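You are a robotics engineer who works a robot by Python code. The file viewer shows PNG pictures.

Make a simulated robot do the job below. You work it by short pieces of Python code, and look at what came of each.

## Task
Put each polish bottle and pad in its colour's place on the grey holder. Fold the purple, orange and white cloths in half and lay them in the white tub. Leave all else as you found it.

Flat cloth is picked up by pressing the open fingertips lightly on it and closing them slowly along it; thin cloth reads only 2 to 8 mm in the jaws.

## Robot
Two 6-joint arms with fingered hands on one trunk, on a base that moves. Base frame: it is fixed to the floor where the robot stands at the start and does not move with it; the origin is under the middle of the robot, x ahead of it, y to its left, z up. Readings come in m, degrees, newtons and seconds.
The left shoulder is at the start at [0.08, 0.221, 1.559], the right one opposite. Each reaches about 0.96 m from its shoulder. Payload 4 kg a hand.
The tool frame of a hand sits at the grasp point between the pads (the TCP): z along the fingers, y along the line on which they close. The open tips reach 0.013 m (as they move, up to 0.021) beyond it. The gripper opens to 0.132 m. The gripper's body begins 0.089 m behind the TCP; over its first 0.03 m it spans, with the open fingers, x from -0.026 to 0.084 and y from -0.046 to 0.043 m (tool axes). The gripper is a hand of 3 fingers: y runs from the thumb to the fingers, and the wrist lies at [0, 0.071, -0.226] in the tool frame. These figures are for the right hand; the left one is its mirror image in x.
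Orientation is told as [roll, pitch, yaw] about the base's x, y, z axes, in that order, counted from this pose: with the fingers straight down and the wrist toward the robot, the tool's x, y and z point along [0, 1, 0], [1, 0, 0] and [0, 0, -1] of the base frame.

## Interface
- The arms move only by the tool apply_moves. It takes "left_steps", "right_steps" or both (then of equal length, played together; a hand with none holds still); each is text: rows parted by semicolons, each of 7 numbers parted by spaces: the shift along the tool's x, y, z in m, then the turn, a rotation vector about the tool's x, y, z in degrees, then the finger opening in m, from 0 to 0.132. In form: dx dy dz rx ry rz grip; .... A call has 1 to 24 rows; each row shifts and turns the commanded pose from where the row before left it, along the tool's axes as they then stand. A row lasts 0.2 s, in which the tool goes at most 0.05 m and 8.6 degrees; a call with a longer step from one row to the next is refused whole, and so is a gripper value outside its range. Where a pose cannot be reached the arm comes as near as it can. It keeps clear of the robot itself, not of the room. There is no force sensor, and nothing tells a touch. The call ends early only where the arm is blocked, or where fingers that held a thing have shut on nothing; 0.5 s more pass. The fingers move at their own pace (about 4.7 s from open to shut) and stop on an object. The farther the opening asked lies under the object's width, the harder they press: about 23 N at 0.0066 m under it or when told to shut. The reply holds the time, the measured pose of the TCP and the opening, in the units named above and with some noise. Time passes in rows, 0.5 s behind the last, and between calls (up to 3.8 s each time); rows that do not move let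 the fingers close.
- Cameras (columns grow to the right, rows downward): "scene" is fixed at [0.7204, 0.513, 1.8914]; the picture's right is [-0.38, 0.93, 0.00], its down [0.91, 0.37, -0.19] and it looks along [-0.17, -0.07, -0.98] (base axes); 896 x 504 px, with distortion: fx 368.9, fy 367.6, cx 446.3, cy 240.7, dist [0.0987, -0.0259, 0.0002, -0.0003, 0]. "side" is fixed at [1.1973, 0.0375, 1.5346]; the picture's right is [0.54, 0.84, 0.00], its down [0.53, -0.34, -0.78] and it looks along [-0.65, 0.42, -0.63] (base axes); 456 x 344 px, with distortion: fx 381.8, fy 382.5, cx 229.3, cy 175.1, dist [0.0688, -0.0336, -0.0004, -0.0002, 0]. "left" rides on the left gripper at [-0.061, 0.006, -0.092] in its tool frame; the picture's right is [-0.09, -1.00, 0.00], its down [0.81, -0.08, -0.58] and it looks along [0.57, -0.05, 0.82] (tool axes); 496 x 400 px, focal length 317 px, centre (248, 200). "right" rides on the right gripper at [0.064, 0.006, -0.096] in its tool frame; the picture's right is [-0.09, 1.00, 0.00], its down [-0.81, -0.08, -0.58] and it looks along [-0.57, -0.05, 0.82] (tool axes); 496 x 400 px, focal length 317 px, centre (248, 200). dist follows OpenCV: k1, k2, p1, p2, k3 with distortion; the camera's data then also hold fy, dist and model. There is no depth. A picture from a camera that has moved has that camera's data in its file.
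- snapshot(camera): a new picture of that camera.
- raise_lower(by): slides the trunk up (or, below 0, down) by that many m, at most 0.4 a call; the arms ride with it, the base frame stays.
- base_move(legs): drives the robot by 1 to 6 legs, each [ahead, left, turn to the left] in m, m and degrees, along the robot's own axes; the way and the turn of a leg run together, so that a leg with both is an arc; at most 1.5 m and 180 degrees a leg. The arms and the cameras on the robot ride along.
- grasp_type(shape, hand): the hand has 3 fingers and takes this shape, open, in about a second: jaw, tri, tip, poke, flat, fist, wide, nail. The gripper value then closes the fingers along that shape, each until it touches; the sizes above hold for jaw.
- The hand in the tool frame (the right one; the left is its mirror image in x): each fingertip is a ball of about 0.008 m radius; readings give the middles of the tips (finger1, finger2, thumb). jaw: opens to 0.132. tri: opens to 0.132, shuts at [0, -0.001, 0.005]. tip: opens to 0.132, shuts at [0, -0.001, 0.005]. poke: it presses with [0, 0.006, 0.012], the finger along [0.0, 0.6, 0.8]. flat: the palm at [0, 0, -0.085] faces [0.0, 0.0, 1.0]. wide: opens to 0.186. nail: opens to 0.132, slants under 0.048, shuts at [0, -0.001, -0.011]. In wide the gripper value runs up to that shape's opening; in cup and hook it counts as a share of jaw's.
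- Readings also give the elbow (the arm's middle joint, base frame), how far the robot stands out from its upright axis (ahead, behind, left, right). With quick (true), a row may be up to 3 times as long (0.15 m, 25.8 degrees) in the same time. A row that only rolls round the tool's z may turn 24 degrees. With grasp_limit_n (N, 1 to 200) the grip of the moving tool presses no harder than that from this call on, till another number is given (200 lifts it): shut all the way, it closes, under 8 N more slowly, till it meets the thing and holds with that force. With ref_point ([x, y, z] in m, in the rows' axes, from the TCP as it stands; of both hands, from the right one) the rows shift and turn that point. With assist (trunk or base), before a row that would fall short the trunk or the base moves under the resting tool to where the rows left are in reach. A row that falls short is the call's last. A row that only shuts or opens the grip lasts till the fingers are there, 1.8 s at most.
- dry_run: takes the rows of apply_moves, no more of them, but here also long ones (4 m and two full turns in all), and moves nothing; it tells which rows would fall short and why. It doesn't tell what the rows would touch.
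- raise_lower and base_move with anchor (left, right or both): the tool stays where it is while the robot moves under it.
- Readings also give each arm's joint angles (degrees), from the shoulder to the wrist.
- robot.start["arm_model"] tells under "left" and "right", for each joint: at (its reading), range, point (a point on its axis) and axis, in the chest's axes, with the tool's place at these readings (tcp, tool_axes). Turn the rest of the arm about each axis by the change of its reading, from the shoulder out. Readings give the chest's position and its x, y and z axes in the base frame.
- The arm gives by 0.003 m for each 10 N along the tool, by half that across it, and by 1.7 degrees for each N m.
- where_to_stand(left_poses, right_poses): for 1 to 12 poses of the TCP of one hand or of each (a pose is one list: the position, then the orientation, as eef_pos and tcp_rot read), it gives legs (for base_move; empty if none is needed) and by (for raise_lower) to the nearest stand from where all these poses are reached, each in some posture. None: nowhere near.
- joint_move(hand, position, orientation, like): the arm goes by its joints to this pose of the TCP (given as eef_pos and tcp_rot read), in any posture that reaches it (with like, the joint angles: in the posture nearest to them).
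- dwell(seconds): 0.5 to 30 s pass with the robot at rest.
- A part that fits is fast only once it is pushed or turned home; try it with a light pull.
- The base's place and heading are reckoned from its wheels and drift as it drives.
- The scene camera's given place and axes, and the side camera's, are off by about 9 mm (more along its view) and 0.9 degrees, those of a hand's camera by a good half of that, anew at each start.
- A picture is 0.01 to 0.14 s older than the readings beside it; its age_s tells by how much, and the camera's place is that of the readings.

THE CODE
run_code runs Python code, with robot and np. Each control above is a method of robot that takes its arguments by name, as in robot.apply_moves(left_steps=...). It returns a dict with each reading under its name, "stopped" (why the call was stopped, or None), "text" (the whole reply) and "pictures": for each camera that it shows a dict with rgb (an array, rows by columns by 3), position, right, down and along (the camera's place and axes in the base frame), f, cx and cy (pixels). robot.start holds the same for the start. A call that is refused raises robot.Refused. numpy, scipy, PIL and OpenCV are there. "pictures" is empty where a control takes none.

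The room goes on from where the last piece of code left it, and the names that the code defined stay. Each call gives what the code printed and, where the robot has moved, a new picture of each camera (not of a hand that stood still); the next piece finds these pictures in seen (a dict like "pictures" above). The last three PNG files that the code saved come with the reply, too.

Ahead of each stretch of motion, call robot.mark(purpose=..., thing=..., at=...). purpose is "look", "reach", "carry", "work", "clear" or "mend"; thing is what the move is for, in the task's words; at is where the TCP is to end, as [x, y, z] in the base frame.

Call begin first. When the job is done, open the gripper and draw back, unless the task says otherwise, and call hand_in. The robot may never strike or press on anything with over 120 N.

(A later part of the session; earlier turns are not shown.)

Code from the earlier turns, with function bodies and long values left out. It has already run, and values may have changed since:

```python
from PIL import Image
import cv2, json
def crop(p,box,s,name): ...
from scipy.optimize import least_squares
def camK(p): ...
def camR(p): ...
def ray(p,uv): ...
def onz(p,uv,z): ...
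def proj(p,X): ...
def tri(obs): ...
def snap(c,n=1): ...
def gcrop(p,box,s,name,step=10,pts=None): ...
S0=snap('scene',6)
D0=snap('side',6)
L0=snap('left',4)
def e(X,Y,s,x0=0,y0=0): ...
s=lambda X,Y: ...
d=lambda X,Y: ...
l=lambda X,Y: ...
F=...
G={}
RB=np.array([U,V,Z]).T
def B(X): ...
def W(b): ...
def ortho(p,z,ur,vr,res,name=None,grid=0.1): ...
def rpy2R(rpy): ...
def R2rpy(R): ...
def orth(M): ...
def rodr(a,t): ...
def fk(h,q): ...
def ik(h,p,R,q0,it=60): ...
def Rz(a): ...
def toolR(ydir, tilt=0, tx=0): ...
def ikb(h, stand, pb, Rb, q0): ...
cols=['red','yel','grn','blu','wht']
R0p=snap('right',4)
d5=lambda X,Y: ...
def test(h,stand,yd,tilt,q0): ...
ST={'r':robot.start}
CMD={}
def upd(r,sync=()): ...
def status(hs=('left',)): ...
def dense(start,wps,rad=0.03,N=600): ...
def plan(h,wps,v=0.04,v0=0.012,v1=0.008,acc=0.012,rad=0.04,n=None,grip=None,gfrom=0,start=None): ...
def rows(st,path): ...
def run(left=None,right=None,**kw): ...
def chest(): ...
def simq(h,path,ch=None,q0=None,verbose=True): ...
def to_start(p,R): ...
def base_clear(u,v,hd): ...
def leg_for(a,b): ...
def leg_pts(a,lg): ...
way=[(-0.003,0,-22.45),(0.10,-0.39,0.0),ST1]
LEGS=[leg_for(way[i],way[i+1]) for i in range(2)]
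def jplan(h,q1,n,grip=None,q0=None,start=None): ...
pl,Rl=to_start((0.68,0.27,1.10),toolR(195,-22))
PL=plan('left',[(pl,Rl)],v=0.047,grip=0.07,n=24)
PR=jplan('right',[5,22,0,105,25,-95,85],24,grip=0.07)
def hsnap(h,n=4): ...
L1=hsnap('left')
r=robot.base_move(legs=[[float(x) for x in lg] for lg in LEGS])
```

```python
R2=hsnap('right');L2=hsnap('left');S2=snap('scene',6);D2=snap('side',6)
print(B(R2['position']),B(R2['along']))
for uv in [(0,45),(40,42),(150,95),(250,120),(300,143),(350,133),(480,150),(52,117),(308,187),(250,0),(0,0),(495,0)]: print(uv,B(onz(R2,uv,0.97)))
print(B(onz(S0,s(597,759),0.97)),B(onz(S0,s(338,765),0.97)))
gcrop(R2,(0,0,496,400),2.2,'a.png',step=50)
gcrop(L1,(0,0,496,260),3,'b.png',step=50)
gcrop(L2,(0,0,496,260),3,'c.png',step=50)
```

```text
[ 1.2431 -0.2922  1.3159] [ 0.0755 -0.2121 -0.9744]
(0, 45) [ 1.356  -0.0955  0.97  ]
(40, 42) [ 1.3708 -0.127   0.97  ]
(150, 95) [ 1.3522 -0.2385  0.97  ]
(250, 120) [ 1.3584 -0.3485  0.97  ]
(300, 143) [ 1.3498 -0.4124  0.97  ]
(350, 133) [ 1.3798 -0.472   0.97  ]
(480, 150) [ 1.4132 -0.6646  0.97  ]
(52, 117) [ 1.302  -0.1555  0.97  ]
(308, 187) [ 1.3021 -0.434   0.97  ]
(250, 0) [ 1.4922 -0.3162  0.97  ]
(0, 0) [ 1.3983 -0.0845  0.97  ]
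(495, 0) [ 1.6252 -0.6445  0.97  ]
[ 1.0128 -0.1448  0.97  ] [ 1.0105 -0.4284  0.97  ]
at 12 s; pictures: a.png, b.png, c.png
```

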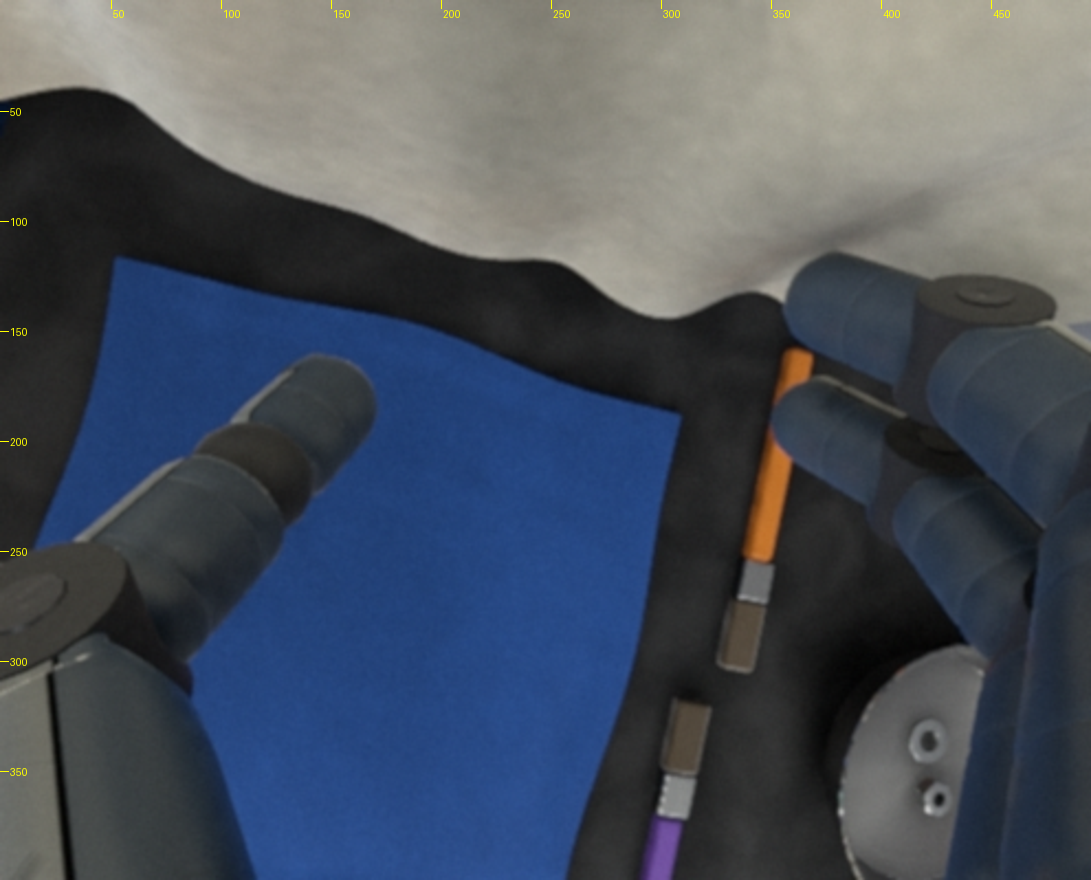

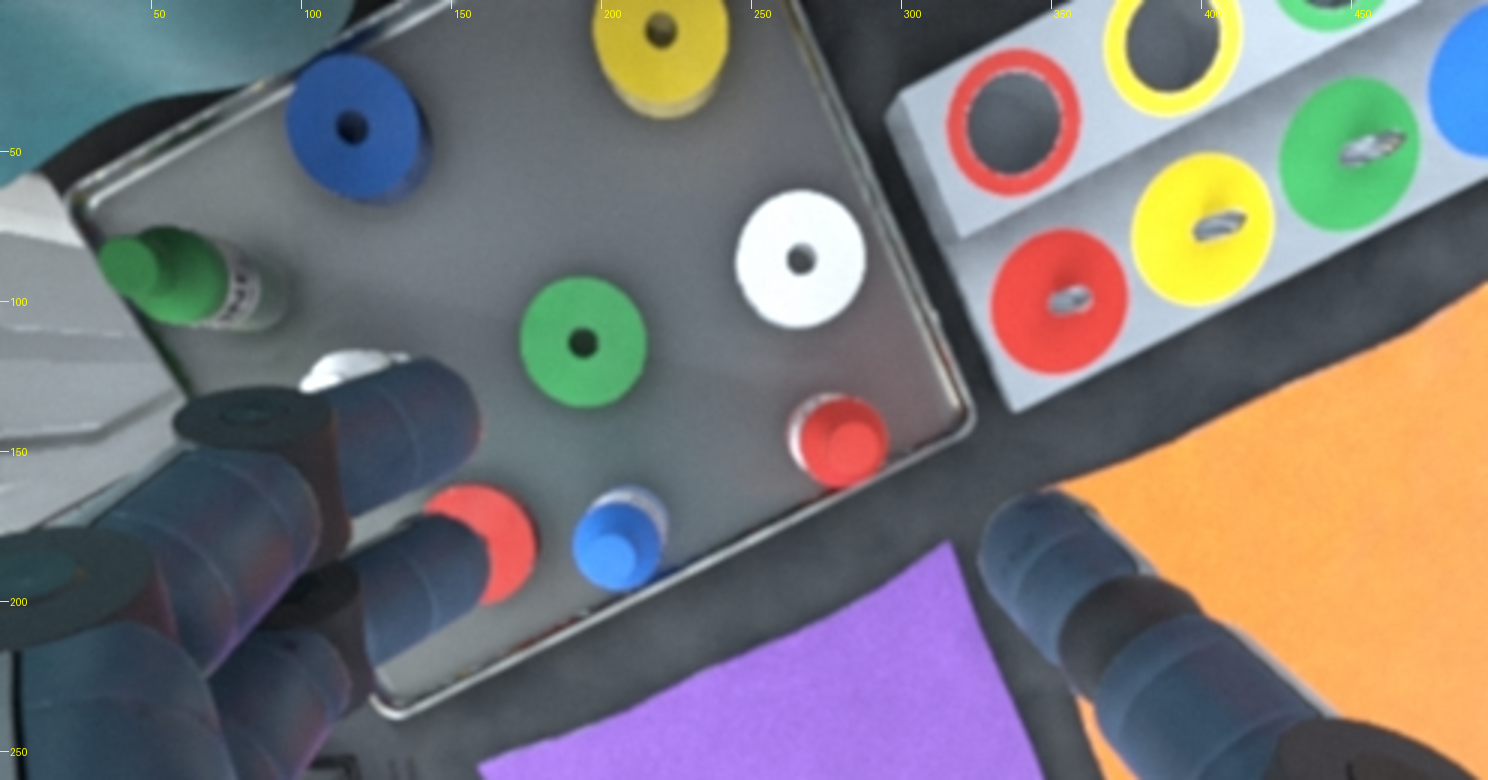

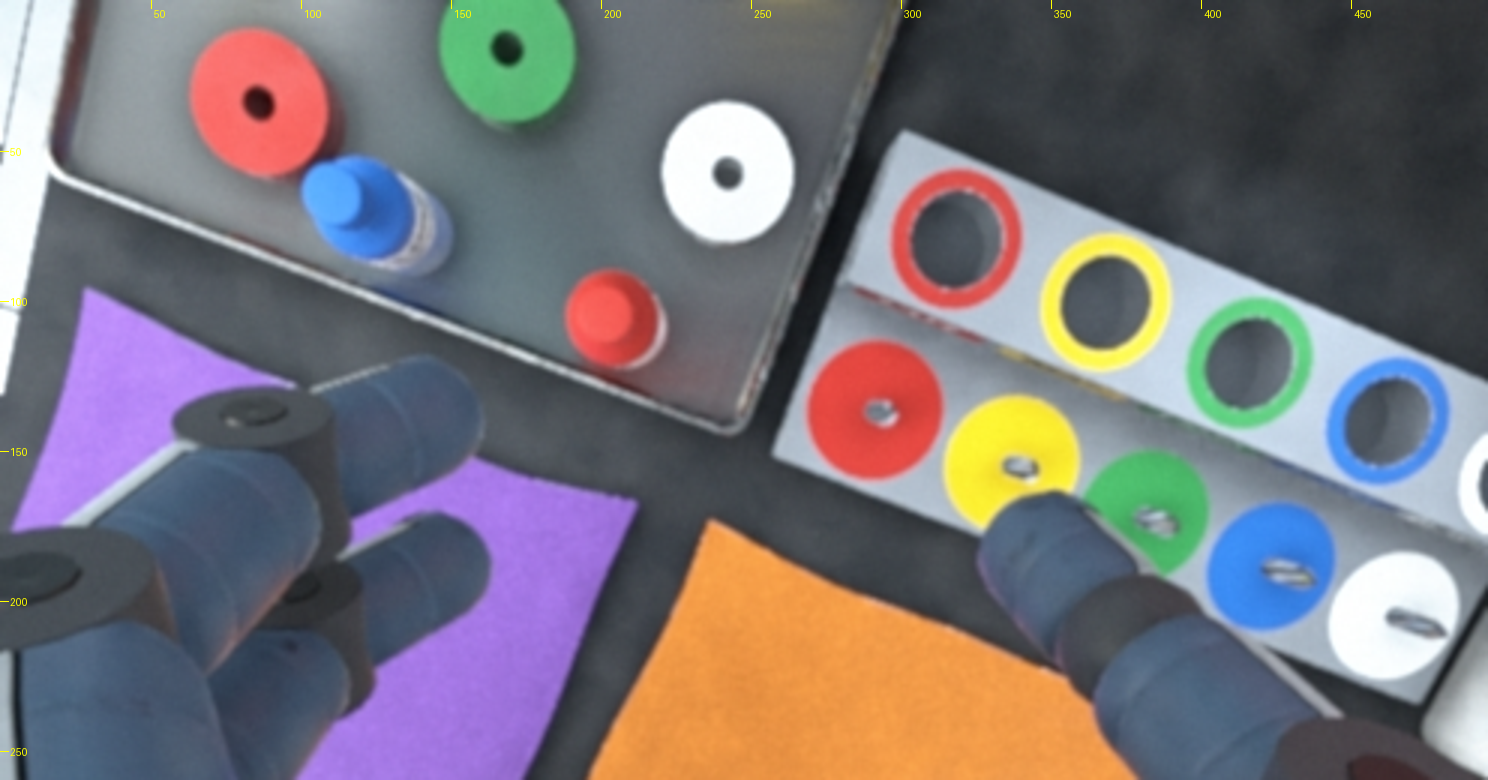

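```python
robot.mark(purpose='reach',thing='red polish bottle',at=W([0.669,0.266,1.10]).tolist())
r=robot.raise_lower(by=-0.11);upd(r,('left','right'));CMD['left'][2]=CMD['right'][2]=0.07
status(('left','right'))
L3=hsnap('left');D3=snap('side',6)
gcrop(L3,(0,0,496,400),2.6,'a.png',step=50)
gcrop(D3,(150,0,330,170),6,'b.png',step=20)
```

```text
left tcp [0.6677 0.2651 1.1021] err mm [0. 0. 0.] rot err [0. 0. 0.] grip 0.0679 q [42.2, 6.2, 0.0, 132.6, 19.6, -97.1, 129.6]
right tcp [ 1.2532 -0.3166  1.0952] err mm [0. 0. 0.] rot err [0. 0. 0.] grip 0.0694 q [5.2, 22.0, 0.0, 105.3, 25.1, -95.6, 85.1]
t 13.7 stopped None chest [ 0.5257 -0.3771  1.449 ]
at 14 s; pictures: scene, right, left, side, a.png, b.png
```

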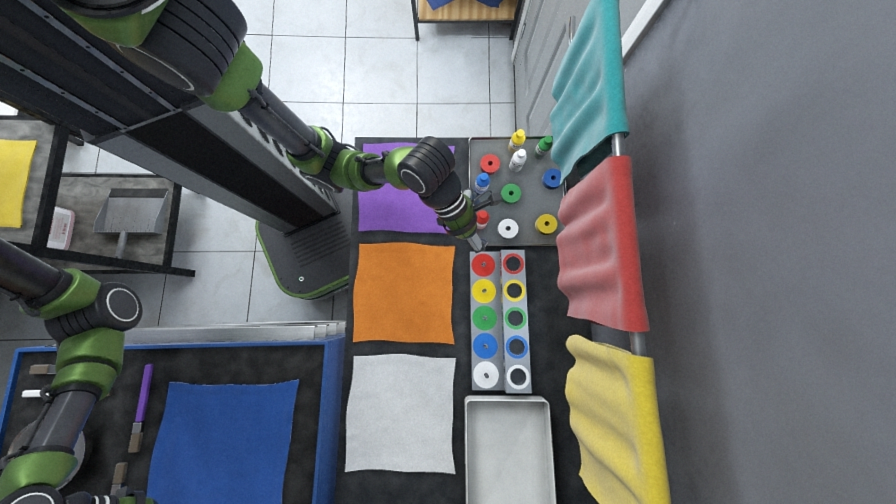

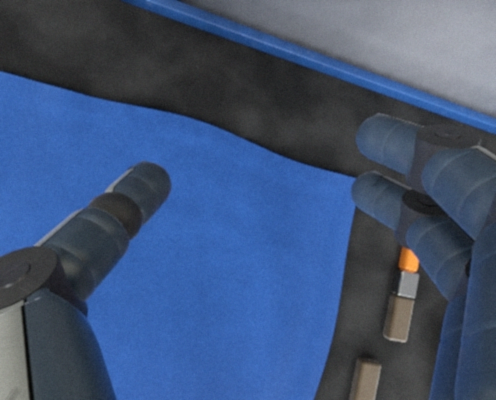

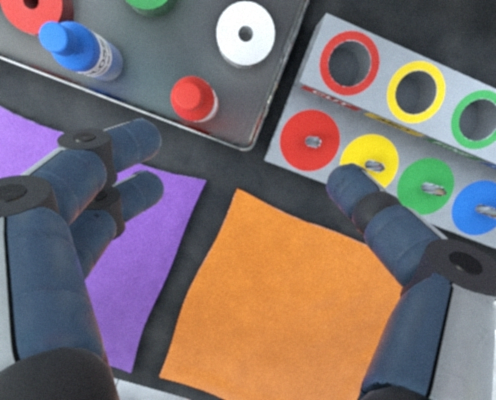

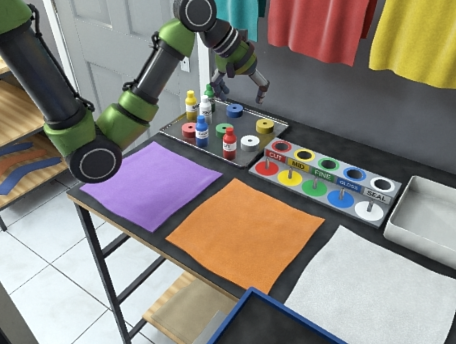

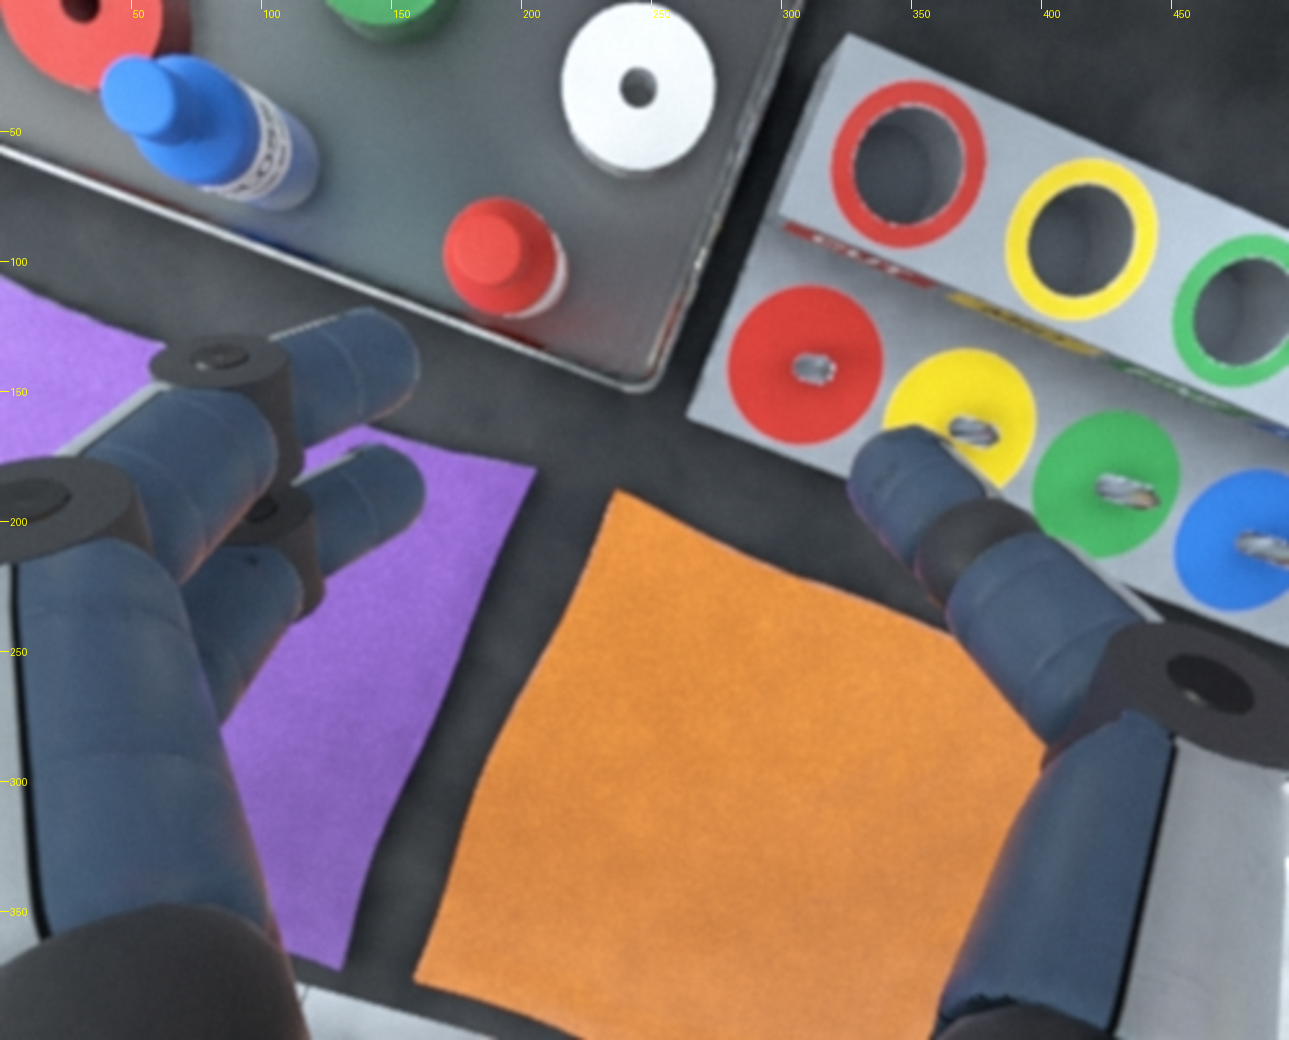

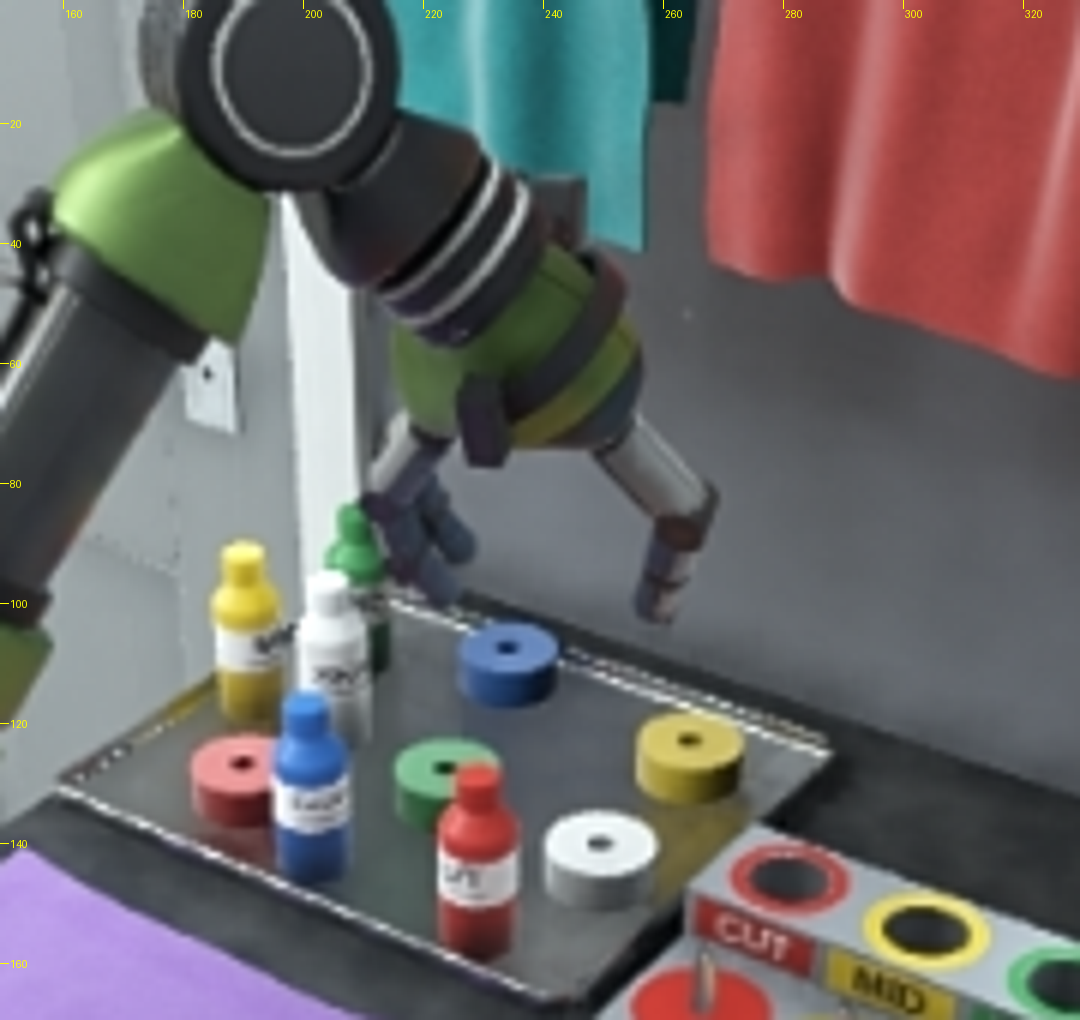

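```python
from scipy.ndimage import map_coordinates, gaussian_filter
CAMT={'left':(np.array([-0.061,0.006,-0.092]),None),'right':(np.array([0.064,0.006,-0.096]),None)}
for h in CAMT:
    Rt=rpy2R(robot.start[h+'_tcp_rot']);p=robot.start['pictures'][h]
    CAMT[h]=(Rt.T@(p['position']-np.array(robot.start[h+'_eef_pos'])),Rt.T@camR(p));print(CAMT[h])
VIEWS={}
def addview(name,p,kind,frame): VIEWS[name]=dict(p=p,kind=kind,frame=frame,c=B(p['position']),R=RB.T@camR(p),pts={},edges={})
PAR={}
def reg(k,v,sig): PAR[k]=[np.array(v,float).ravel().copy(),np.array(v,float).ravel().copy(),np.broadcast_to(np.array(sig,float),np.array(v).ravel().shape).copy()]
def val(): return {k:x[0] for k,x in PAR.items()}
for h in('left','right'): reg('he_'+h,np.zeros(6),[.005]*3+[.009]*3)
for h in('scene','side'): reg('he_'+h,np.zeros(6),[.01]*3+[.016]*3)
reg('fr0',np.zeros(3),[.03,.03,.05]);reg('fr1',np.zeros(3),1e-6)
def campose(name,P=None):
    P=P or val();v=VIEWS[name];c,R=v['c'],v['R'];he=P['he_'+v['kind']]
    c=c+R@he[:3];R=R@cv2.Rodrigues(he[3:])[0]
    if 'v_'+name in P: w=P['v_'+name];c=c+w[:3];R=cv2.Rodrigues(w[3:])[0]@R
    f=P['fr%d'%v['frame']];A=cv2.Rodrigues(np.array([0,0,f[2]]))[0];o=np.array([.7,.3,0])
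    return A@(c-o)+o+[f[0],f[1],0],A@R
def cam(name):
    c,R=campose(name);p=dict(VIEWS[name]['p']);p['position']=W(c);R=RB@R;p['right'],p['down'],p['along']=R.T;return p
def norm_pts(p,uv):
    K,D=camK(p);x=cv2.undistortPointsIter(np.array(uv,float).reshape(-1,1,2),K,D,None,None,(3,100,1e-10)).reshape(-1,2);return np.c_[x,np.ones(len(x))]
reg('holder',[0.8795,0.2975,0,0.07,0.075,0.902,0.932],[1,1,1,.01,.02,.05,.05])
reg('rad',[0.031,0.0265,0.0185,0.0265,0.0055,0.009],.01)
reg('zs',[0.921,0.99],.05)
for c in cols:
    reg('p_'+c,B(G['p_'+c])[:2],1);reg('b_'+c,B(G['b_'+c])[:2],1)
def feat(k,P=None):
    P=P or val();t,c=k.split('_');H=P['holder'];rad=P['rad']
    if t in('d','w','wi'):
        i=cols.index(c)-2;a=np.array([np.cos(H[2]),np.sin(H[2])]);b=np.array([-a[1],a[0]])
        xy=H[:2]+a*i*H[3]+(b*H[4] if t!='d' else 0)
        return np.r_[xy,H[5] if t=='d' else H[6]],rad[{'d':0,'w':1,'wi':2}[t]]
    if t in('p','h'): return np.r_[P['p_'+c],P['zs'][0]],rad[3 if t=='p' else 4]
    if t=='b': return np.r_[P['b_'+c],P['zs'][1]],rad[5]
    return P[k],0
def resid(P,names=None,detail=False):
    out=[];det={};FC={}
    for n,v in VIEWS.items():
        if not v['pts'] and not v['edges']: continue
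        c,R=campose(n,P);f=v['p']['f']
        for k,(x,sg) in v['pts'].items():
            if k not in FC: FC[k]=feat(k,P)
            Xc=R.T@(FC[k][0]-c);e_=(Xc[:2]/Xc[2]-x[:2])*f;out.append(e_/sg);det[n,k,'pt']=e_
        for k,x in v['edges'].items():
            if k not in FC: FC[k]=feat(k,P)
            X,rr=FC[k];dd=x@R.T;t=(X[2]-c[2])/dd[:,2];q=c[:2]+dd[:,:2]*t[:,None]
            e_=(np.linalg.norm(q-X[:2],axis=1)-rr)*f/t;out.append(e_/0.5);det[n,k]=e_
    if detail:return det
    return np.concatenate(out)
def solve(keys=None,quiet=False):
    keys=keys or list(PAR);x0=np.concatenate([PAR[k][0] for k in keys]);pr=np.concatenate([PAR[k][1] for k in keys]);sg=np.concatenate([PAR[k][2] for k in keys])
    ix=np.r_[0,np.cumsum([len(PAR[k][0]) for k in keys])];P=val()
    def f(x):
        for i,k in enumerate(keys):P[k]=x[ix[i]:ix[i+1]]
        e_=resid(P);e_=np.sign(e_)*np.sqrt(np.log1p(e_**2))
        return np.r_[e_,(x-pr)/sg]
    so=least_squares(f,x0,x_scale=np.minimum(sg,0.01),method='lm',max_nfev=12*(len(x0)+1))
    C=np.linalg.inv(so.jac.T@so.jac);sd=np.sqrt(np.diag(C))
    global SD;SD={}
    for i,k in enumerate(keys):PAR[k][0]=so.x[ix[i]:ix[i+1]].copy();SD[k]=sd[ix[i]:ix[i+1]]
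    if not quiet:print('cost',so.cost,'n',len(so.fun))
def addpts(name,dct,sg=1.0):
    for k,uv in dct.items(): VIEWS[name]['pts'][k]=(norm_pts(VIEWS[name]['p'],uv)[0],sg)
def newview(name,p,kind='left',frame=1):
    addview(name,p,kind,frame)
    if kind in('left','right'): reg('v_'+name,np.zeros(6),[.0005]*3+[.0012]*3)
newview('S0',S0,'scene',0);newview('D0',D0,'side',0);newview('L1',L1,'left',0);newview('L2',L2);newview('L3',L3)
for k,o in F.items():
    if k[:2] in('w_','d_','p_','b_'):
        for p,uv in o: addpts('S0' if p is S0 else 'D0',{k:uv},0.7)
t3=lambda X,Y:e(X,Y,3);t26=lambda X,Y:e(X,Y,2.6)
addpts('L1',{'p_blu':t3(351,127),'p_yel':t3(661,31),'p_wht':t3(801,259),'p_grn':t3(583,342),'b_red':t3(854,447),'b_blu':t3(610,559),'b_grn':t3(128,263),'w_red':t3(1014,122),'d_red':t3(1060,301),'d_yel':t3(1203,229),'d_grn':t3(1350,153)})
addpts('L2',{'p_red':t3(258,102),'p_grn':t3(507,48),'p_wht':t3(728,173),'b_red':t3(602,313),'b_blu':t3(332,193),'w_red':t3(956,238),'w_yel':t3(1105,302),'w_grn':t3(1249,362),'w_blu':t3(1388,420),'d_red':t3(875,409),'d_blu':t3(1271,566),'d_wht':t3(1394,614)})
addpts('L3',{'p_wht':t26(638,87),'b_red':t26(489,248),'b_blu':t26(139,95),'w_red':t26(909,164),'w_yel':t26(1081,239),'d_red':t26(805,364),'d_grn':t26(1106,483)})
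import time;t0=time.time();solve();print(time.time()-t0)
def report(keys=None):
    for k in keys or PAR:
        if not k.startswith('v_'): print(k,PAR[k][0],'+-',SD.get(k,np.zeros(1)).round(4))
report()
```

```text
(array([-0.0605,  0.0056, -0.0923]), array([[-0.0941,  0.8147,  0.5722],
       [-0.9956, -0.0765, -0.0548],
       [-0.0009, -0.5748,  0.8183]]))
(array([ 0.0642,  0.0064, -0.0961]), array([[-0.0914, -0.8141, -0.5735],
       [ 0.9958, -0.0744, -0.0531],
       [ 0.0006, -0.5759,  0.8175]]))
cost 7.840379299278518 n 223
0.6283390522003174
he_left [-0.0011  0.0006 -0.0052 -0.0025  0.0039 -0.0027] +- [0.0045 0.0045 0.0044 0.0052 0.005  0.0067]
he_right [0. 0. 0. 0. 0. 0.] +- [0.005 0.005 0.005 0.009 0.009 0.009]
he_scene [ 0.0001  0.0025  0.0114 -0.0023 -0.0009  0.009 ] +- [0.0078 0.0075 0.0059 0.0077 0.0082 0.0072]
he_side [-0.0007  0.0068 -0.0016 -0.0148 -0.0012  0.0028] +- [0.0076 0.0074 0.0073 0.0065 0.007  0.0071]
fr0 [-0.0089  0.0002  0.0156] +- [0.0042 0.004  0.0039]
fr1 [ 0. -0. -0.] +- [0. 0. 0.]
holder [0.8737 0.2992 0.0064 0.0707 0.0764 0.8758 0.905 ] +- [0.0047 0.0049 0.0075 0.0006 0.0009 0.0062 0.006 ]
rad [0.031  0.0265 0.0185 0.0265 0.0055 0.009 ] +- [0.01 0.01 0.01 0.01 0.01 0.01]
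zs [0.8892 0.9601] +- [0.0064 0.0057]
p_red [0.4432 0.3202] +- [0.0059 0.0054]
b_red [0.6121 0.292 ] +- [0.0049 0.0048]
p_yel [0.6189 0.472 ] +- [0.0053 0.0054]
b_yel [0.3877 0.3932] +- [0.0063 0.0058]
p_grn [0.5315 0.3775] +- [0.0054 0.0052]
b_grn [0.4067 0.4662] +- [0.0061 0.0057]
p_blu [0.4866 0.4957] +- [0.0058 0.0057]
b_blu [0.5091 0.2954] +- [0.0054 0.005 ]
p_wht [0.6326 0.3663] +- [0.005 0.005]
b_wht [0.4437 0.3947] +- [0.006  0.0056]
at 14 s; pictures: none, as the robot has not moved
```

```python
def circ(X,rr,n=48):
    a=np.arange(n)*2*np.pi/n;return np.array(X)+rr*np.c_[np.cos(a),np.sin(a),0*a]
def edge_find(img,uv,nrm,w=3.0,minc=25):
    ts=np.arange(-w-1.5,w+1.51,0.25);out=[];idx=[]
    for i,(q,nn) in enumerate(zip(uv,nrm)):
        P_=q+ts[:,None]*nn
        if P_.min()<1 or P_[:,0].max()>img.shape[1]-2 or P_[:,1].max()>img.shape[0]-2: continue
        pr=np.stack([map_coordinates(img[...,c],[P_[:,1],P_[:,0]],order=1) for c in range(3)],1)
        g=np.linalg.norm(pr[6:]-pr[:-6],axis=1);tt=ts[3:-3];j=g.argmax()
        if g[j]<minc or j<2 or j>len(g)-3: continue
        a,b=j,j
        while a>0 and g[a-1]>0.6*g[j]:a-=1
        while b<len(g)-1 and g[b+1]>0.6*g[j]:b+=1
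        ww=g[a:b+1]-0.6*g[j];out.append(q+nn*(tt[a:b+1]@ww/ww.sum()));idx.append(i)
    return np.array(out).reshape(-1,2),np.array(idx,int)
def lin(rgb): return rgb.astype(float)
def find_circle(p,X,rr,w=3.0,n=40,mask=None,minc=25):
    uv=proj(p,W(circ(X,rr,n)));uv2=proj(p,W(circ(X,rr*1.02,n)))
    tg=np.roll(uv,-1,0)-np.roll(uv,1,0);nr=np.c_[tg[:,1],-tg[:,0]];nr/=np.linalg.norm(nr,axis=1)[:,None]
    q,idx=edge_find(lin(p['rgb']),uv,nr,w,minc)
    if mask is not None and len(q):
        ok=~mask[q[:,1].round().astype(int),q[:,0].round().astype(int)];q,idx=q[ok],idx[ok]
    return q,idx
def addedges(name,keys,w=3.0,mask=None):
    p=cam(name);VIEWS[name].setdefault('px',{})
    for k in keys:
        X,rr=feat(k);q,idx=find_circle(p,X,rr,w if not k.startswith('h_') else min(w,2.5),n=16 if k[:2] in('h_','b_') else 28,mask=mask)
        if k.startswith('p_') or k.startswith('b_'):   # only where the top face makes the outline
            n=16 if k[:2]=='b_' else 28;a=idx*2*np.pi/n;cc=B(p['position'])[:2]
            ok=((cc-X[:2])@np.array([np.cos(a),np.sin(a)])<rr) if k[0]=='p' else np.ones(len(q),bool);q=q[ok]
        if len(q)>=5: VIEWS[name]['edges'][k]=norm_pts(p,q);VIEWS[name]['px'][k]=q
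def overlay(name,box,s_,fn,keys=None,extra=None):
    p=cam(name);pts=[proj(p,W(circ(*feat(k),n=24))) for k in (keys or VIEWS[name]['edges'])]
    if extra is not None: pts.append(extra)
    gcrop(p,box,s_,fn,step=50,pts=np.concatenate(pts))
def fmask(p):
    m=np.zeros(p['rgb'].shape[:2],np.uint8)
    cv2.fillPoly(m,[np.array([(0,170),(50,140),(55,122),(100,122),(140,112),(168,130),(170,200),(120,250),(105,290),(130,400),(0,400)]),np.array([(320,175),(340,158),(365,160),(450,232),(496,240),(496,400),(350,400),(392,290),(335,215)])],1)
    return m>0
M70=fmask(L3)
hk=[t+'_'+c for t in('d','w','wi') for c in cols]
pk=lambda cs:[t+'_'+c for t in('p','h') for c in cs]
for it in range(2):
    addedges('S0',[t+'_'+c for t in('d','w') for c in cols]+['p_'+c for c in cols],w=2)
    addedges('D0',[t+'_'+c for t in('d','w') for c in cols]+['p_'+c for c in('blu','yel','wht')],w=1.5)
    addedges('L1',hk+pk(['blu','yel','wht','grn']),mask=M70);addedges('L2',hk+pk(['red','wht','grn']),mask=M70);addedges('L3',hk+pk(['wht']),mask=M70)
    solve()
report()
det=resid(val(),detail=True)
for n in VIEWS: print(n,{k[1]:(round(float(np.median(v)),2),round(float(np.std(v)),2)) for k,v in det.items() if k[0]==n and len(k)==2})
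def toolproj(h,X,he=None):
    c,R=CAMT[h];he=PAR['he_'+h][0] if he is None else he;c=c+R@he[:3];R=R@cv2.Rodrigues(he[3:])[0]
    Xc=(np.array(X,float).reshape(-1,3)-c)@R;return Xc[:,:2]/Xc[:,2:]*316.6+[248,200],Xc
tips=np.array(ST['r']['left_fingertips'])
def ballpts(h,tips,rr=0.008,he=None):
    c,R=CAMT[h];o=[]
    for t in tips:
        dd=(t-c)/np.linalg.norm(t-c);a=np.cross(dd,[0,1,0]);a/=np.linalg.norm(a);b=np.cross(dd,a)
        o.append(toolproj(h,[t+rr*(a*np.cos(x)+b*np.sin(x)) for x in np.arange(0,6.28,0.2)],he)[0])
    return np.concatenate(o)
overlay('L3',(0,0,496,280),3,'a.png',extra=ballpts('left',tips))
```

```text
cost 230.9973326171964 n 1663
cost 258.86039769279165 n 1683
he_left [-0.0011  0.0031 -0.0058 -0.0044  0.0011 -0.001 ] +- [0.0043 0.0043 0.0041 0.0022 0.0022 0.0061]
he_right [0. 0. 0. 0. 0. 0.] +- [0.005 0.005 0.005 0.009 0.009 0.009]
he_scene [-0.0024  0.0103  0.0161  0.0097 -0.0007  0.0118] +- [0.006  0.0052 0.0049 0.0039 0.0054 0.0062]
he_side [ 0.0034  0.0001  0.0053 -0.0176 -0.0086  0.0122] +- [0.0064 0.0052 0.0056 0.0029 0.0052 0.0045]
fr0 [-0.0055 -0.0008  0.0157] +- [0.0036 0.0036 0.0016]
fr1 [ 0.  0. -0.] +- [0. 0. 0.]
holder [0.8724 0.2946 0.0019 0.0699 0.076  0.88   0.9077] +- [0.0042 0.0043 0.0063 0.0004 0.0004 0.005  0.0049]
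rad [0.0316 0.0275 0.0192 0.0274 0.0064 0.009 ] +- [0.0002 0.0002 0.0001 0.0002 0.0001 0.01  ]
zs [0.893  0.9643] +- [0.005  0.0049]
p_red [0.445 0.317] +- [0.0048 0.0049]
b_red [0.6131 0.2892] +- [0.0044 0.0045]
p_yel [0.6205 0.4676] +- [0.0045 0.0046]
b_yel [0.3903 0.39  ] +- [0.0053 0.0054]
p_grn [0.5328 0.3735] +- [0.0046 0.0047]
b_grn [0.4096 0.4624] +- [0.0051 0.0052]
p_blu [0.4892 0.4912] +- [0.0048 0.0049]
b_blu [0.5109 0.2927] +- [0.0047 0.0047]
p_wht [0.6336 0.3625] +- [0.0044 0.0045]
b_wht [0.4463 0.3911] +- [0.0051 0.0052]
S0 {'d_red': (-0.05, 0.97), 'd_yel': (0.09, 0.59), 'd_grn': (-0.02, 0.67), 'd_blu': (-0.02, 0.68), 'd_wht': (0.25, 0.49), 'w_red': (0.02, 0.53), 'w_grn': (0.15, 0.75), 'w_blu': (0.06, 0.72), 'p_red': (0.05, 0.09), 'p_yel': (-0.07, 0.06), 'p_grn': (-0.07, 0.11), 'p_blu': (-0.17, 0.8), 'p_wht': (-0.04, 0.07), 'w_wht': (1.2, 0.6)}
D0 {'d_red': (-0.1, 1.01), 'd_yel': (0.04, 0.56), 'd_grn': (-0.14, 0.82), 'd_blu': (-0.13, 0.94), 'd_wht': (0.2, 0.48), 'w_red': (0.07, 1.04), 'w_yel': (0.67, 1.84), 'w_grn': (0.03, 1.24), 'w_blu': (0.16, 0.9), 'w_wht': (0.03, 1.44), 'p_blu': (-0.52, 0.91), 'p_yel': (0.07, 1.16), 'p_wht': (-0.09, 0.1)}
L1 {'d_red': (-0.2, 0.08), 'd_yel': (0.03, 0.14), 'd_grn': (-0.11, 0.06), 'd_blu': (-0.12, 0.07), 'w_red': (-0.11, 0.07), 'w_yel': (-0.07, 0.04), 'w_grn': (0.05, 1.25), 'wi_red': (-0.0, 0.14), 'wi_yel': (-0.04, 0.08), 'p_blu': (-0.18, 0.92), 'p_yel': (0.01, 0.12), 'p_wht': (0.17, 0.08), 'p_grn': (-0.09, 0.09), 'h_blu': (0.04, 0.09), 'h_yel': (0.13, 0.08), 'h_wht': (-0.12, 0.13), 'h_grn': (-0.03, 0.11)}
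L2 {'d_red': (-0.23, 0.09), 'd_yel': (0.09, 0.13), 'd_grn': (-0.14, 0.09), 'd_blu': (-0.03, 0.13), 'd_wht': (0.68, 0.52), 'w_red': (-0.13, 0.59), 'w_yel': (-0.06, 0.82), 'w_grn': (0.03, 0.81), 'w_blu': (0.02, 0.8), 'wi_red': (-0.1, 0.19), 'wi_yel': (-0.08, 0.07), 'wi_grn': (-0.18, 0.2), 'wi_blu': (-0.1, 0.19), 'p_red': (-0.02, 0.06), 'p_wht': (0.19, 0.11), 'p_grn': (-0.12, 0.07), 'h_red': (-0.11, 0.06), 'h_wht': (-0.06, 0.1), 'h_grn': (-0.04, 0.08), 'w_wht': (0.58, 0.11)}
L3 {'d_red': (-0.04, 0.08), 'd_yel': (0.25, 0.17), 'd_grn': (0.06, 0.06), 'd_blu': (0.03, 0.07), 'w_red': (-0.0, 0.05), 'w_yel': (0.04, 0.06), 'w_grn': (0.03, 0.09), 'wi_red': (0.11, 0.32), 'wi_yel': (0.15, 0.1), 'wi_grn': (0.06, 0.25), 'p_wht': (0.08, 0.05), 'h_wht': (0.2, 0.08)}
at 14 s; pictures: a.png
```

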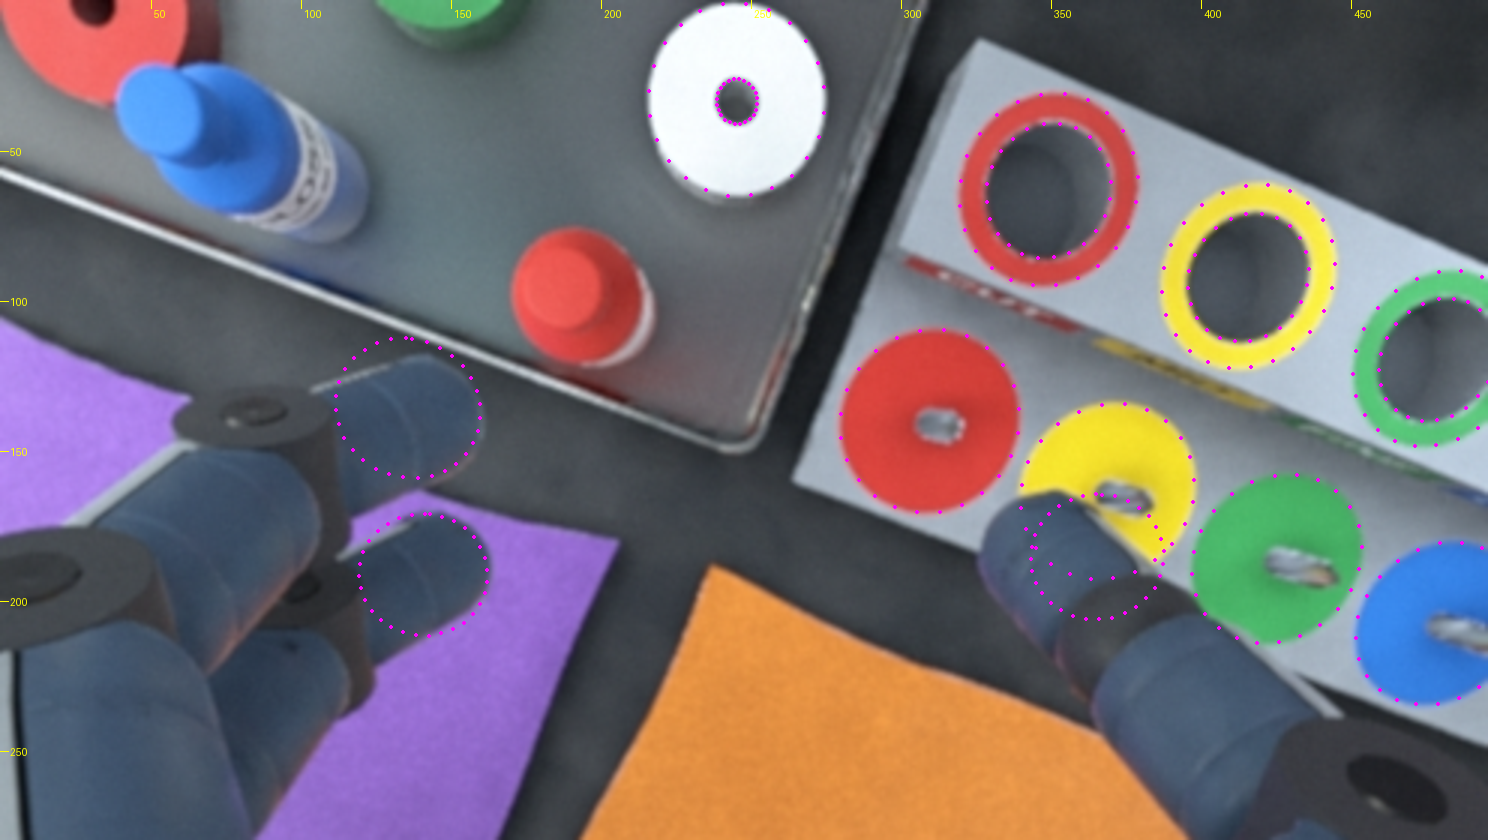

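```python
def arc_edges(p,c,rr,a0,a1,w=4):
    a=np.radians(np.linspace(a0,a1,15));nr=np.c_[np.cos(a),np.sin(a)]
    q,_=edge_find(lin(p['rgb']),np.array(c)+rr*nr,nr,w,12);return q
TE={}
TE['L0']=[arc_edges(L0,l(140,334),23,-100,30),arc_edges(L0,l(176,459),19,-80,30),arc_edges(L0,l(1053,482),22,-200,-60)]
TE['L3']=[arc_edges(L3,t26(365,362),21,-70,70),arc_edges(L3,t26(379,491),18,-60,60),arc_edges(L3,t26(902,480),21,-200,-90)]
r22=lambda X,Y:e(X,Y,2.2)
TE['R0']=[arc_edges(R0p,r22(1030,287),23,-210,-90),arc_edges(R0p,r22(990,406),19,-210,-100),arc_edges(R0p,r22(160,418),22,-110,20)]
TE['R2']=[arc_edges(R2,r22(832,299),21,-240,-110),arc_edges(R2,r22(812,417),18,-240,-110),arc_edges(R2,r22(330,400),21,-90,30)]
tp={'L0':[[-.012,.074,.005],[.012,.074,.005],[0,-.0745,.004]],'L3':[[-.012,.0417,.005],[.012,.0417,.005],[0,-.0442,.0038]],
    'R0':[[.012,.074,.005],[-.012,.074,.005],[0,-.0748,.0043]],'R2':[[.012,.0429,.005],[-.012,.0429,.005],[0,-.0437,.004]]}
print(ST['r']['left_fingertips'],ST['r']['right_fingertips'])
def tipres(x,free_off):
    o=[]
    for n,E in TE.items():
        h='left' if n[0]=='L' else 'right';he=x[:6] if h=='left' else x[6:12]
        for j,q in enumerate(E):
            t=np.array(tp[n][j])+(np.array([0,x[13],x[14]]) if j<2 else np.array([0,x[15],x[16]]))
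            _,Xc=toolproj(h,t,he);Xc=Xc[0];dd=np.c_[(q-[248,200])/316.6,np.ones(len(q))];dd/=np.linalg.norm(dd,axis=1)[:,None]
            o.append((np.linalg.norm(np.cross(dd,Xc),axis=1)-x[12])/0.0005)
    o.append(x[:3]/.005);o.append((x[3:6]-PAR['he_left'][0][3:])/[.002,.002,.006]);o.append(x[6:9]/.005);o.append(x[9:12]/.009);o.append(x[13:]/free_off)
    return np.concatenate(o)
for fo in(1e-5,0.002,0.01):
    so=least_squares(tipres,np.r_[np.zeros(12),.008,np.zeros(4)],args=(fo,),loss='soft_l1');print(fo,so.cost,so.x)
ims=[]
for n,p in(('L0',L0),('L3',L3),('R0',R0p),('R2',R2)):
    gcrop(p,(0,90,496,230),2.8,'t.png',step=0,pts=np.concatenate(TE[n]));ims.append(np.array(Image.open('t.png')))
Image.fromarray(np.vstack(ims)).save('a.png')
import os;os.remove('t.png')
```

```text
[[-0.0118, 0.0414, 0.0049], [0.0117, 0.042, 0.005], [-0.0001, -0.0442, 0.0037]] [[0.0124, 0.0432, 0.0051], [-0.012, 0.0426, 0.0045], [0.0001, -0.0437, 0.004]]
1e-05 50.45813596086447 [ 0.0026  0.0042 -0.0174 -0.0041 -0.0036 -0.0043 -0.0056  0.0023 -0.0003 -0.0154  0.0004 -0.0057  0.0084  0.      0.     -0.     -0.    ]
0.002 49.15810193407293 [ 0.0021  0.0038 -0.0167 -0.004  -0.002   0.0002 -0.005   0.0023  0.0003 -0.0116 -0.0019 -0.0111  0.0084  0.0005  0.0013  0.0004 -0.0001]
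0.01 48.10007329197175 [-0.0006  0.0012 -0.0135 -0.004  -0.0021  0.0007 -0.0023 -0.0001  0.0035 -0.0099 -0.0019 -0.0116  0.0085  0.0032  0.0055  0.0031  0.004 ]
at 14 s; pictures: a.png
```

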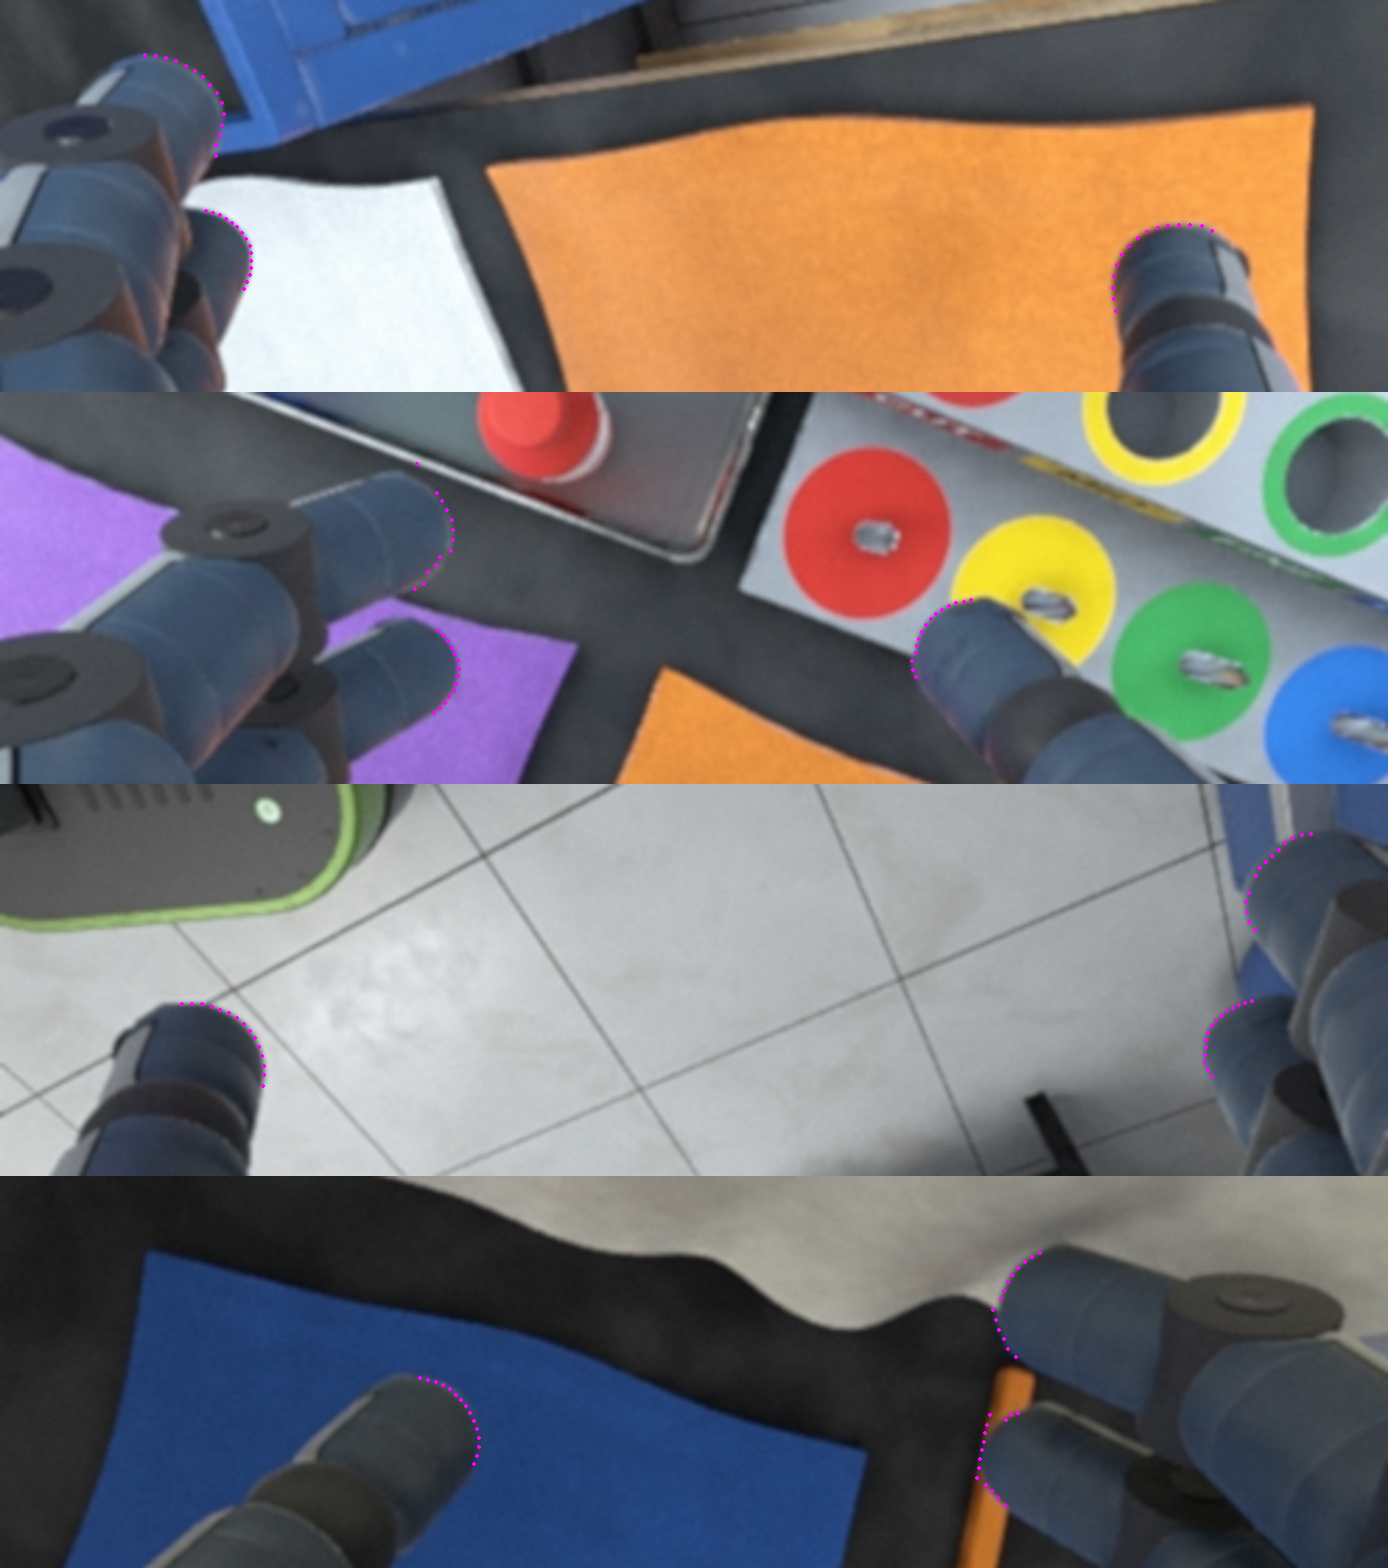

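```python
PAR['he_left'][1][:3]=[0.0023,0.004,-0.017];PAR['he_left'][2][:3]=[.0008,.0008,.0012]
PAR['he_right'][1][:]=[-0.0053,0.0023,0,-0.012,-0.001,-0.008];PAR['he_right'][2][:]=[.0015,.0015,.0015,.007,.007,.007]
solve();report()
def toolray(h,uv):
    c,R=CAMT[h];he=PAR['he_'+h][0];c=c+R@he[:3];R=R@cv2.Rodrigues(he[3:])[0]
    return c,R@np.array([(uv[0]-248)/316.6,(uv[1]-200)/316.6,1])
def onx(h,uv,x): c,dd=toolray(h,uv);return c+dd*(x-c[0])/dd[0]
print('g=.068 DIP',onx('left',t26(220,356),-0.022),'PIP',onx('left',t26(25,497),-0.023),'thumb PIP',onx('left',t26(1210,683),-0.012))
print('g=.132 DIP',onx('left',l(72,342),-0.022),'PIP',onx('left',l(15,485),-0.023),'thumb PIP',onx('left',l(1152,650),-0.012))
# cloth corners, table height
for k,o in {'c_pufr':{'S0':s(907,467),'D0':d(669,521),'L1':t3(949,540),'L2':t3(639,503),'L3':t26(537,467)},'c_orfl':{'S0':s(910,492),'D0':d(705,533),'L2':t3(710,519),'L3':t26(616,489)},'c_ornl':{'S0':s(719,488),'D0':d(497,715),'L3':t26(413,979)},'c_punr':{'S0':s(716,461),'D0':d(457,695),'L3':t26(342,970)},'c_pufl':{'S0':s(910,292),'L1':t3(477,765),'L2':t3(85,287)}}.items():
    X,rr=tri([(cam(n),uv) for n,uv in o.items()]);print(k,B(X),rr)
for k in('towel_red_r','towel_teal_r','towel_y_l','cab','tub_c','tub_c2'):
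    X,rr=tri([(cam('S0'),F[k][0][1]),(cam('D0'),F[k][1][1])]);print(k,B(X),rr)
pts=[]
X=feat('b_red')[0];zt=X[2]
for z,rr in((zt,.009),(zt-.016,.009),(zt-.028,.0165),(zt-.092,.0165)): pts.append(circ([X[0],X[1],z],rr,20))
X=feat('b_blu')[0]
for z,rr in((zt,.009),(zt-.016,.009),(zt-.028,.0165),(zt-.092,.0165)): pts.append(circ([X[0],X[1],z],rr,20))
X=feat('p_wht')[0]
for z in(X[2],X[2]-.022): pts.append(circ([X[0],X[1],z],.0274,30))
for c in cols:
    X=feat('d_'+c)[0]
    for z in(X[2],X[2]+.03): pts.append(circ([X[0],X[1],z],.004,8))
pts=W(np.concatenate(pts))
gcrop(cam('D0'),(180,100,330,200),9,'a.png',step=0,pts=proj(cam('D0'),pts))
gcrop(cam('L3'),(20,0,496,230),3,'b.png',step=0,pts=proj(cam('L3'),pts))
```

```text
cost 256.5718016924754 n 1683
he_left [ 0.0022  0.0041 -0.0171 -0.0045  0.0005 -0.0004] +- [0.0008 0.0008 0.0012 0.0021 0.0022 0.0059]
he_right [-0.0053  0.0023  0.     -0.012  -0.001  -0.008 ] +- [0.0015 0.0015 0.0015 0.007  0.007  0.007 ]
he_scene [-0.0027  0.0113  0.0067  0.0103  0.0001  0.0125] +- [0.0053 0.004  0.0036 0.0039 0.0052 0.0061]
he_side [ 0.0047 -0.0068  0.0002 -0.0158 -0.0073  0.0117] +- [0.0059 0.0037 0.0049 0.0028 0.005  0.0044]
fr0 [-0.0063  0.0014  0.0158] +- [0.0012 0.0013 0.0016]
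fr1 [ 0. -0. -0.] +- [0. 0. 0.]
holder [0.8738 0.2969 0.0011 0.0697 0.0758 0.8925 0.9201] +- [0.0015 0.0018 0.0061 0.0004 0.0004 0.0025 0.0024]
rad [0.0315 0.0274 0.0192 0.0274 0.0063 0.009 ] +- [0.0002 0.0001 0.0001 0.0002 0.0001 0.01  ]
zs [0.9056 0.9765] +- [0.0025 0.0024]
p_red [0.4478 0.3195] +- [0.0016 0.0018]
b_red [0.6154 0.2917] +- [0.0012 0.0013]
p_yel [0.6228 0.4695] +- [0.0016 0.0016]
b_yel [0.3932 0.3924] +- [0.0027 0.0028]
p_grn [0.5354 0.3758] +- [0.0014 0.0016]
b_grn [0.4125 0.4646] +- [0.0023 0.0024]
p_blu [0.4919 0.4932] +- [0.0019 0.002 ]
b_blu [0.5134 0.2952] +- [0.0016 0.0015]
p_wht [0.6358 0.3648] +- [0.0012 0.0013]
b_wht [0.4491 0.3934] +- [0.0025 0.0026]
g=.068 DIP [-0.022   0.0505 -0.0174] PIP [-0.023   0.0535 -0.0495] thumb PIP [-0.012  -0.0579 -0.0509]
g=.132 DIP [-0.022   0.0655 -0.0204] PIP [-0.023   0.0536 -0.0506] thumb PIP [-0.012  -0.0572 -0.05  ]
c_pufr [0.6463 0.2176 0.8864] [0.0013 0.0003 0.0007 0.0007 0.001 ]
c_orfl [0.6811 0.2216 0.8864] [0.001  0.0011 0.0004 0.0004]
c_ornl [ 0.6749 -0.0391  0.8885] [0.0013 0.0016 0.0016]
c_punr [ 0.6396 -0.0435  0.8917] [0.0022 0.0012 0.0012]
c_pufl [0.3872 0.2214 0.8882] [0.0003 0.0002 0.0004]
towel_red_r [0.8662 0.4261 1.1642] [0.0001 0.0001]
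towel_teal_r [0.6053 0.4309 1.1655] [0.0005 0.0005]
towel_y_l [0.9113 0.417  1.1717] [0.0033 0.0033]
cab [ 0.9261 -0.0822  0.9721] [0.003 0.003]
tub_c [1.0662 0.2451 0.9342] [0.0001 0.0001]
tub_c2 [1.0637 0.4385 0.926 ] [0.002 0.002]
at 14 s; pictures: a.png, b.png
```

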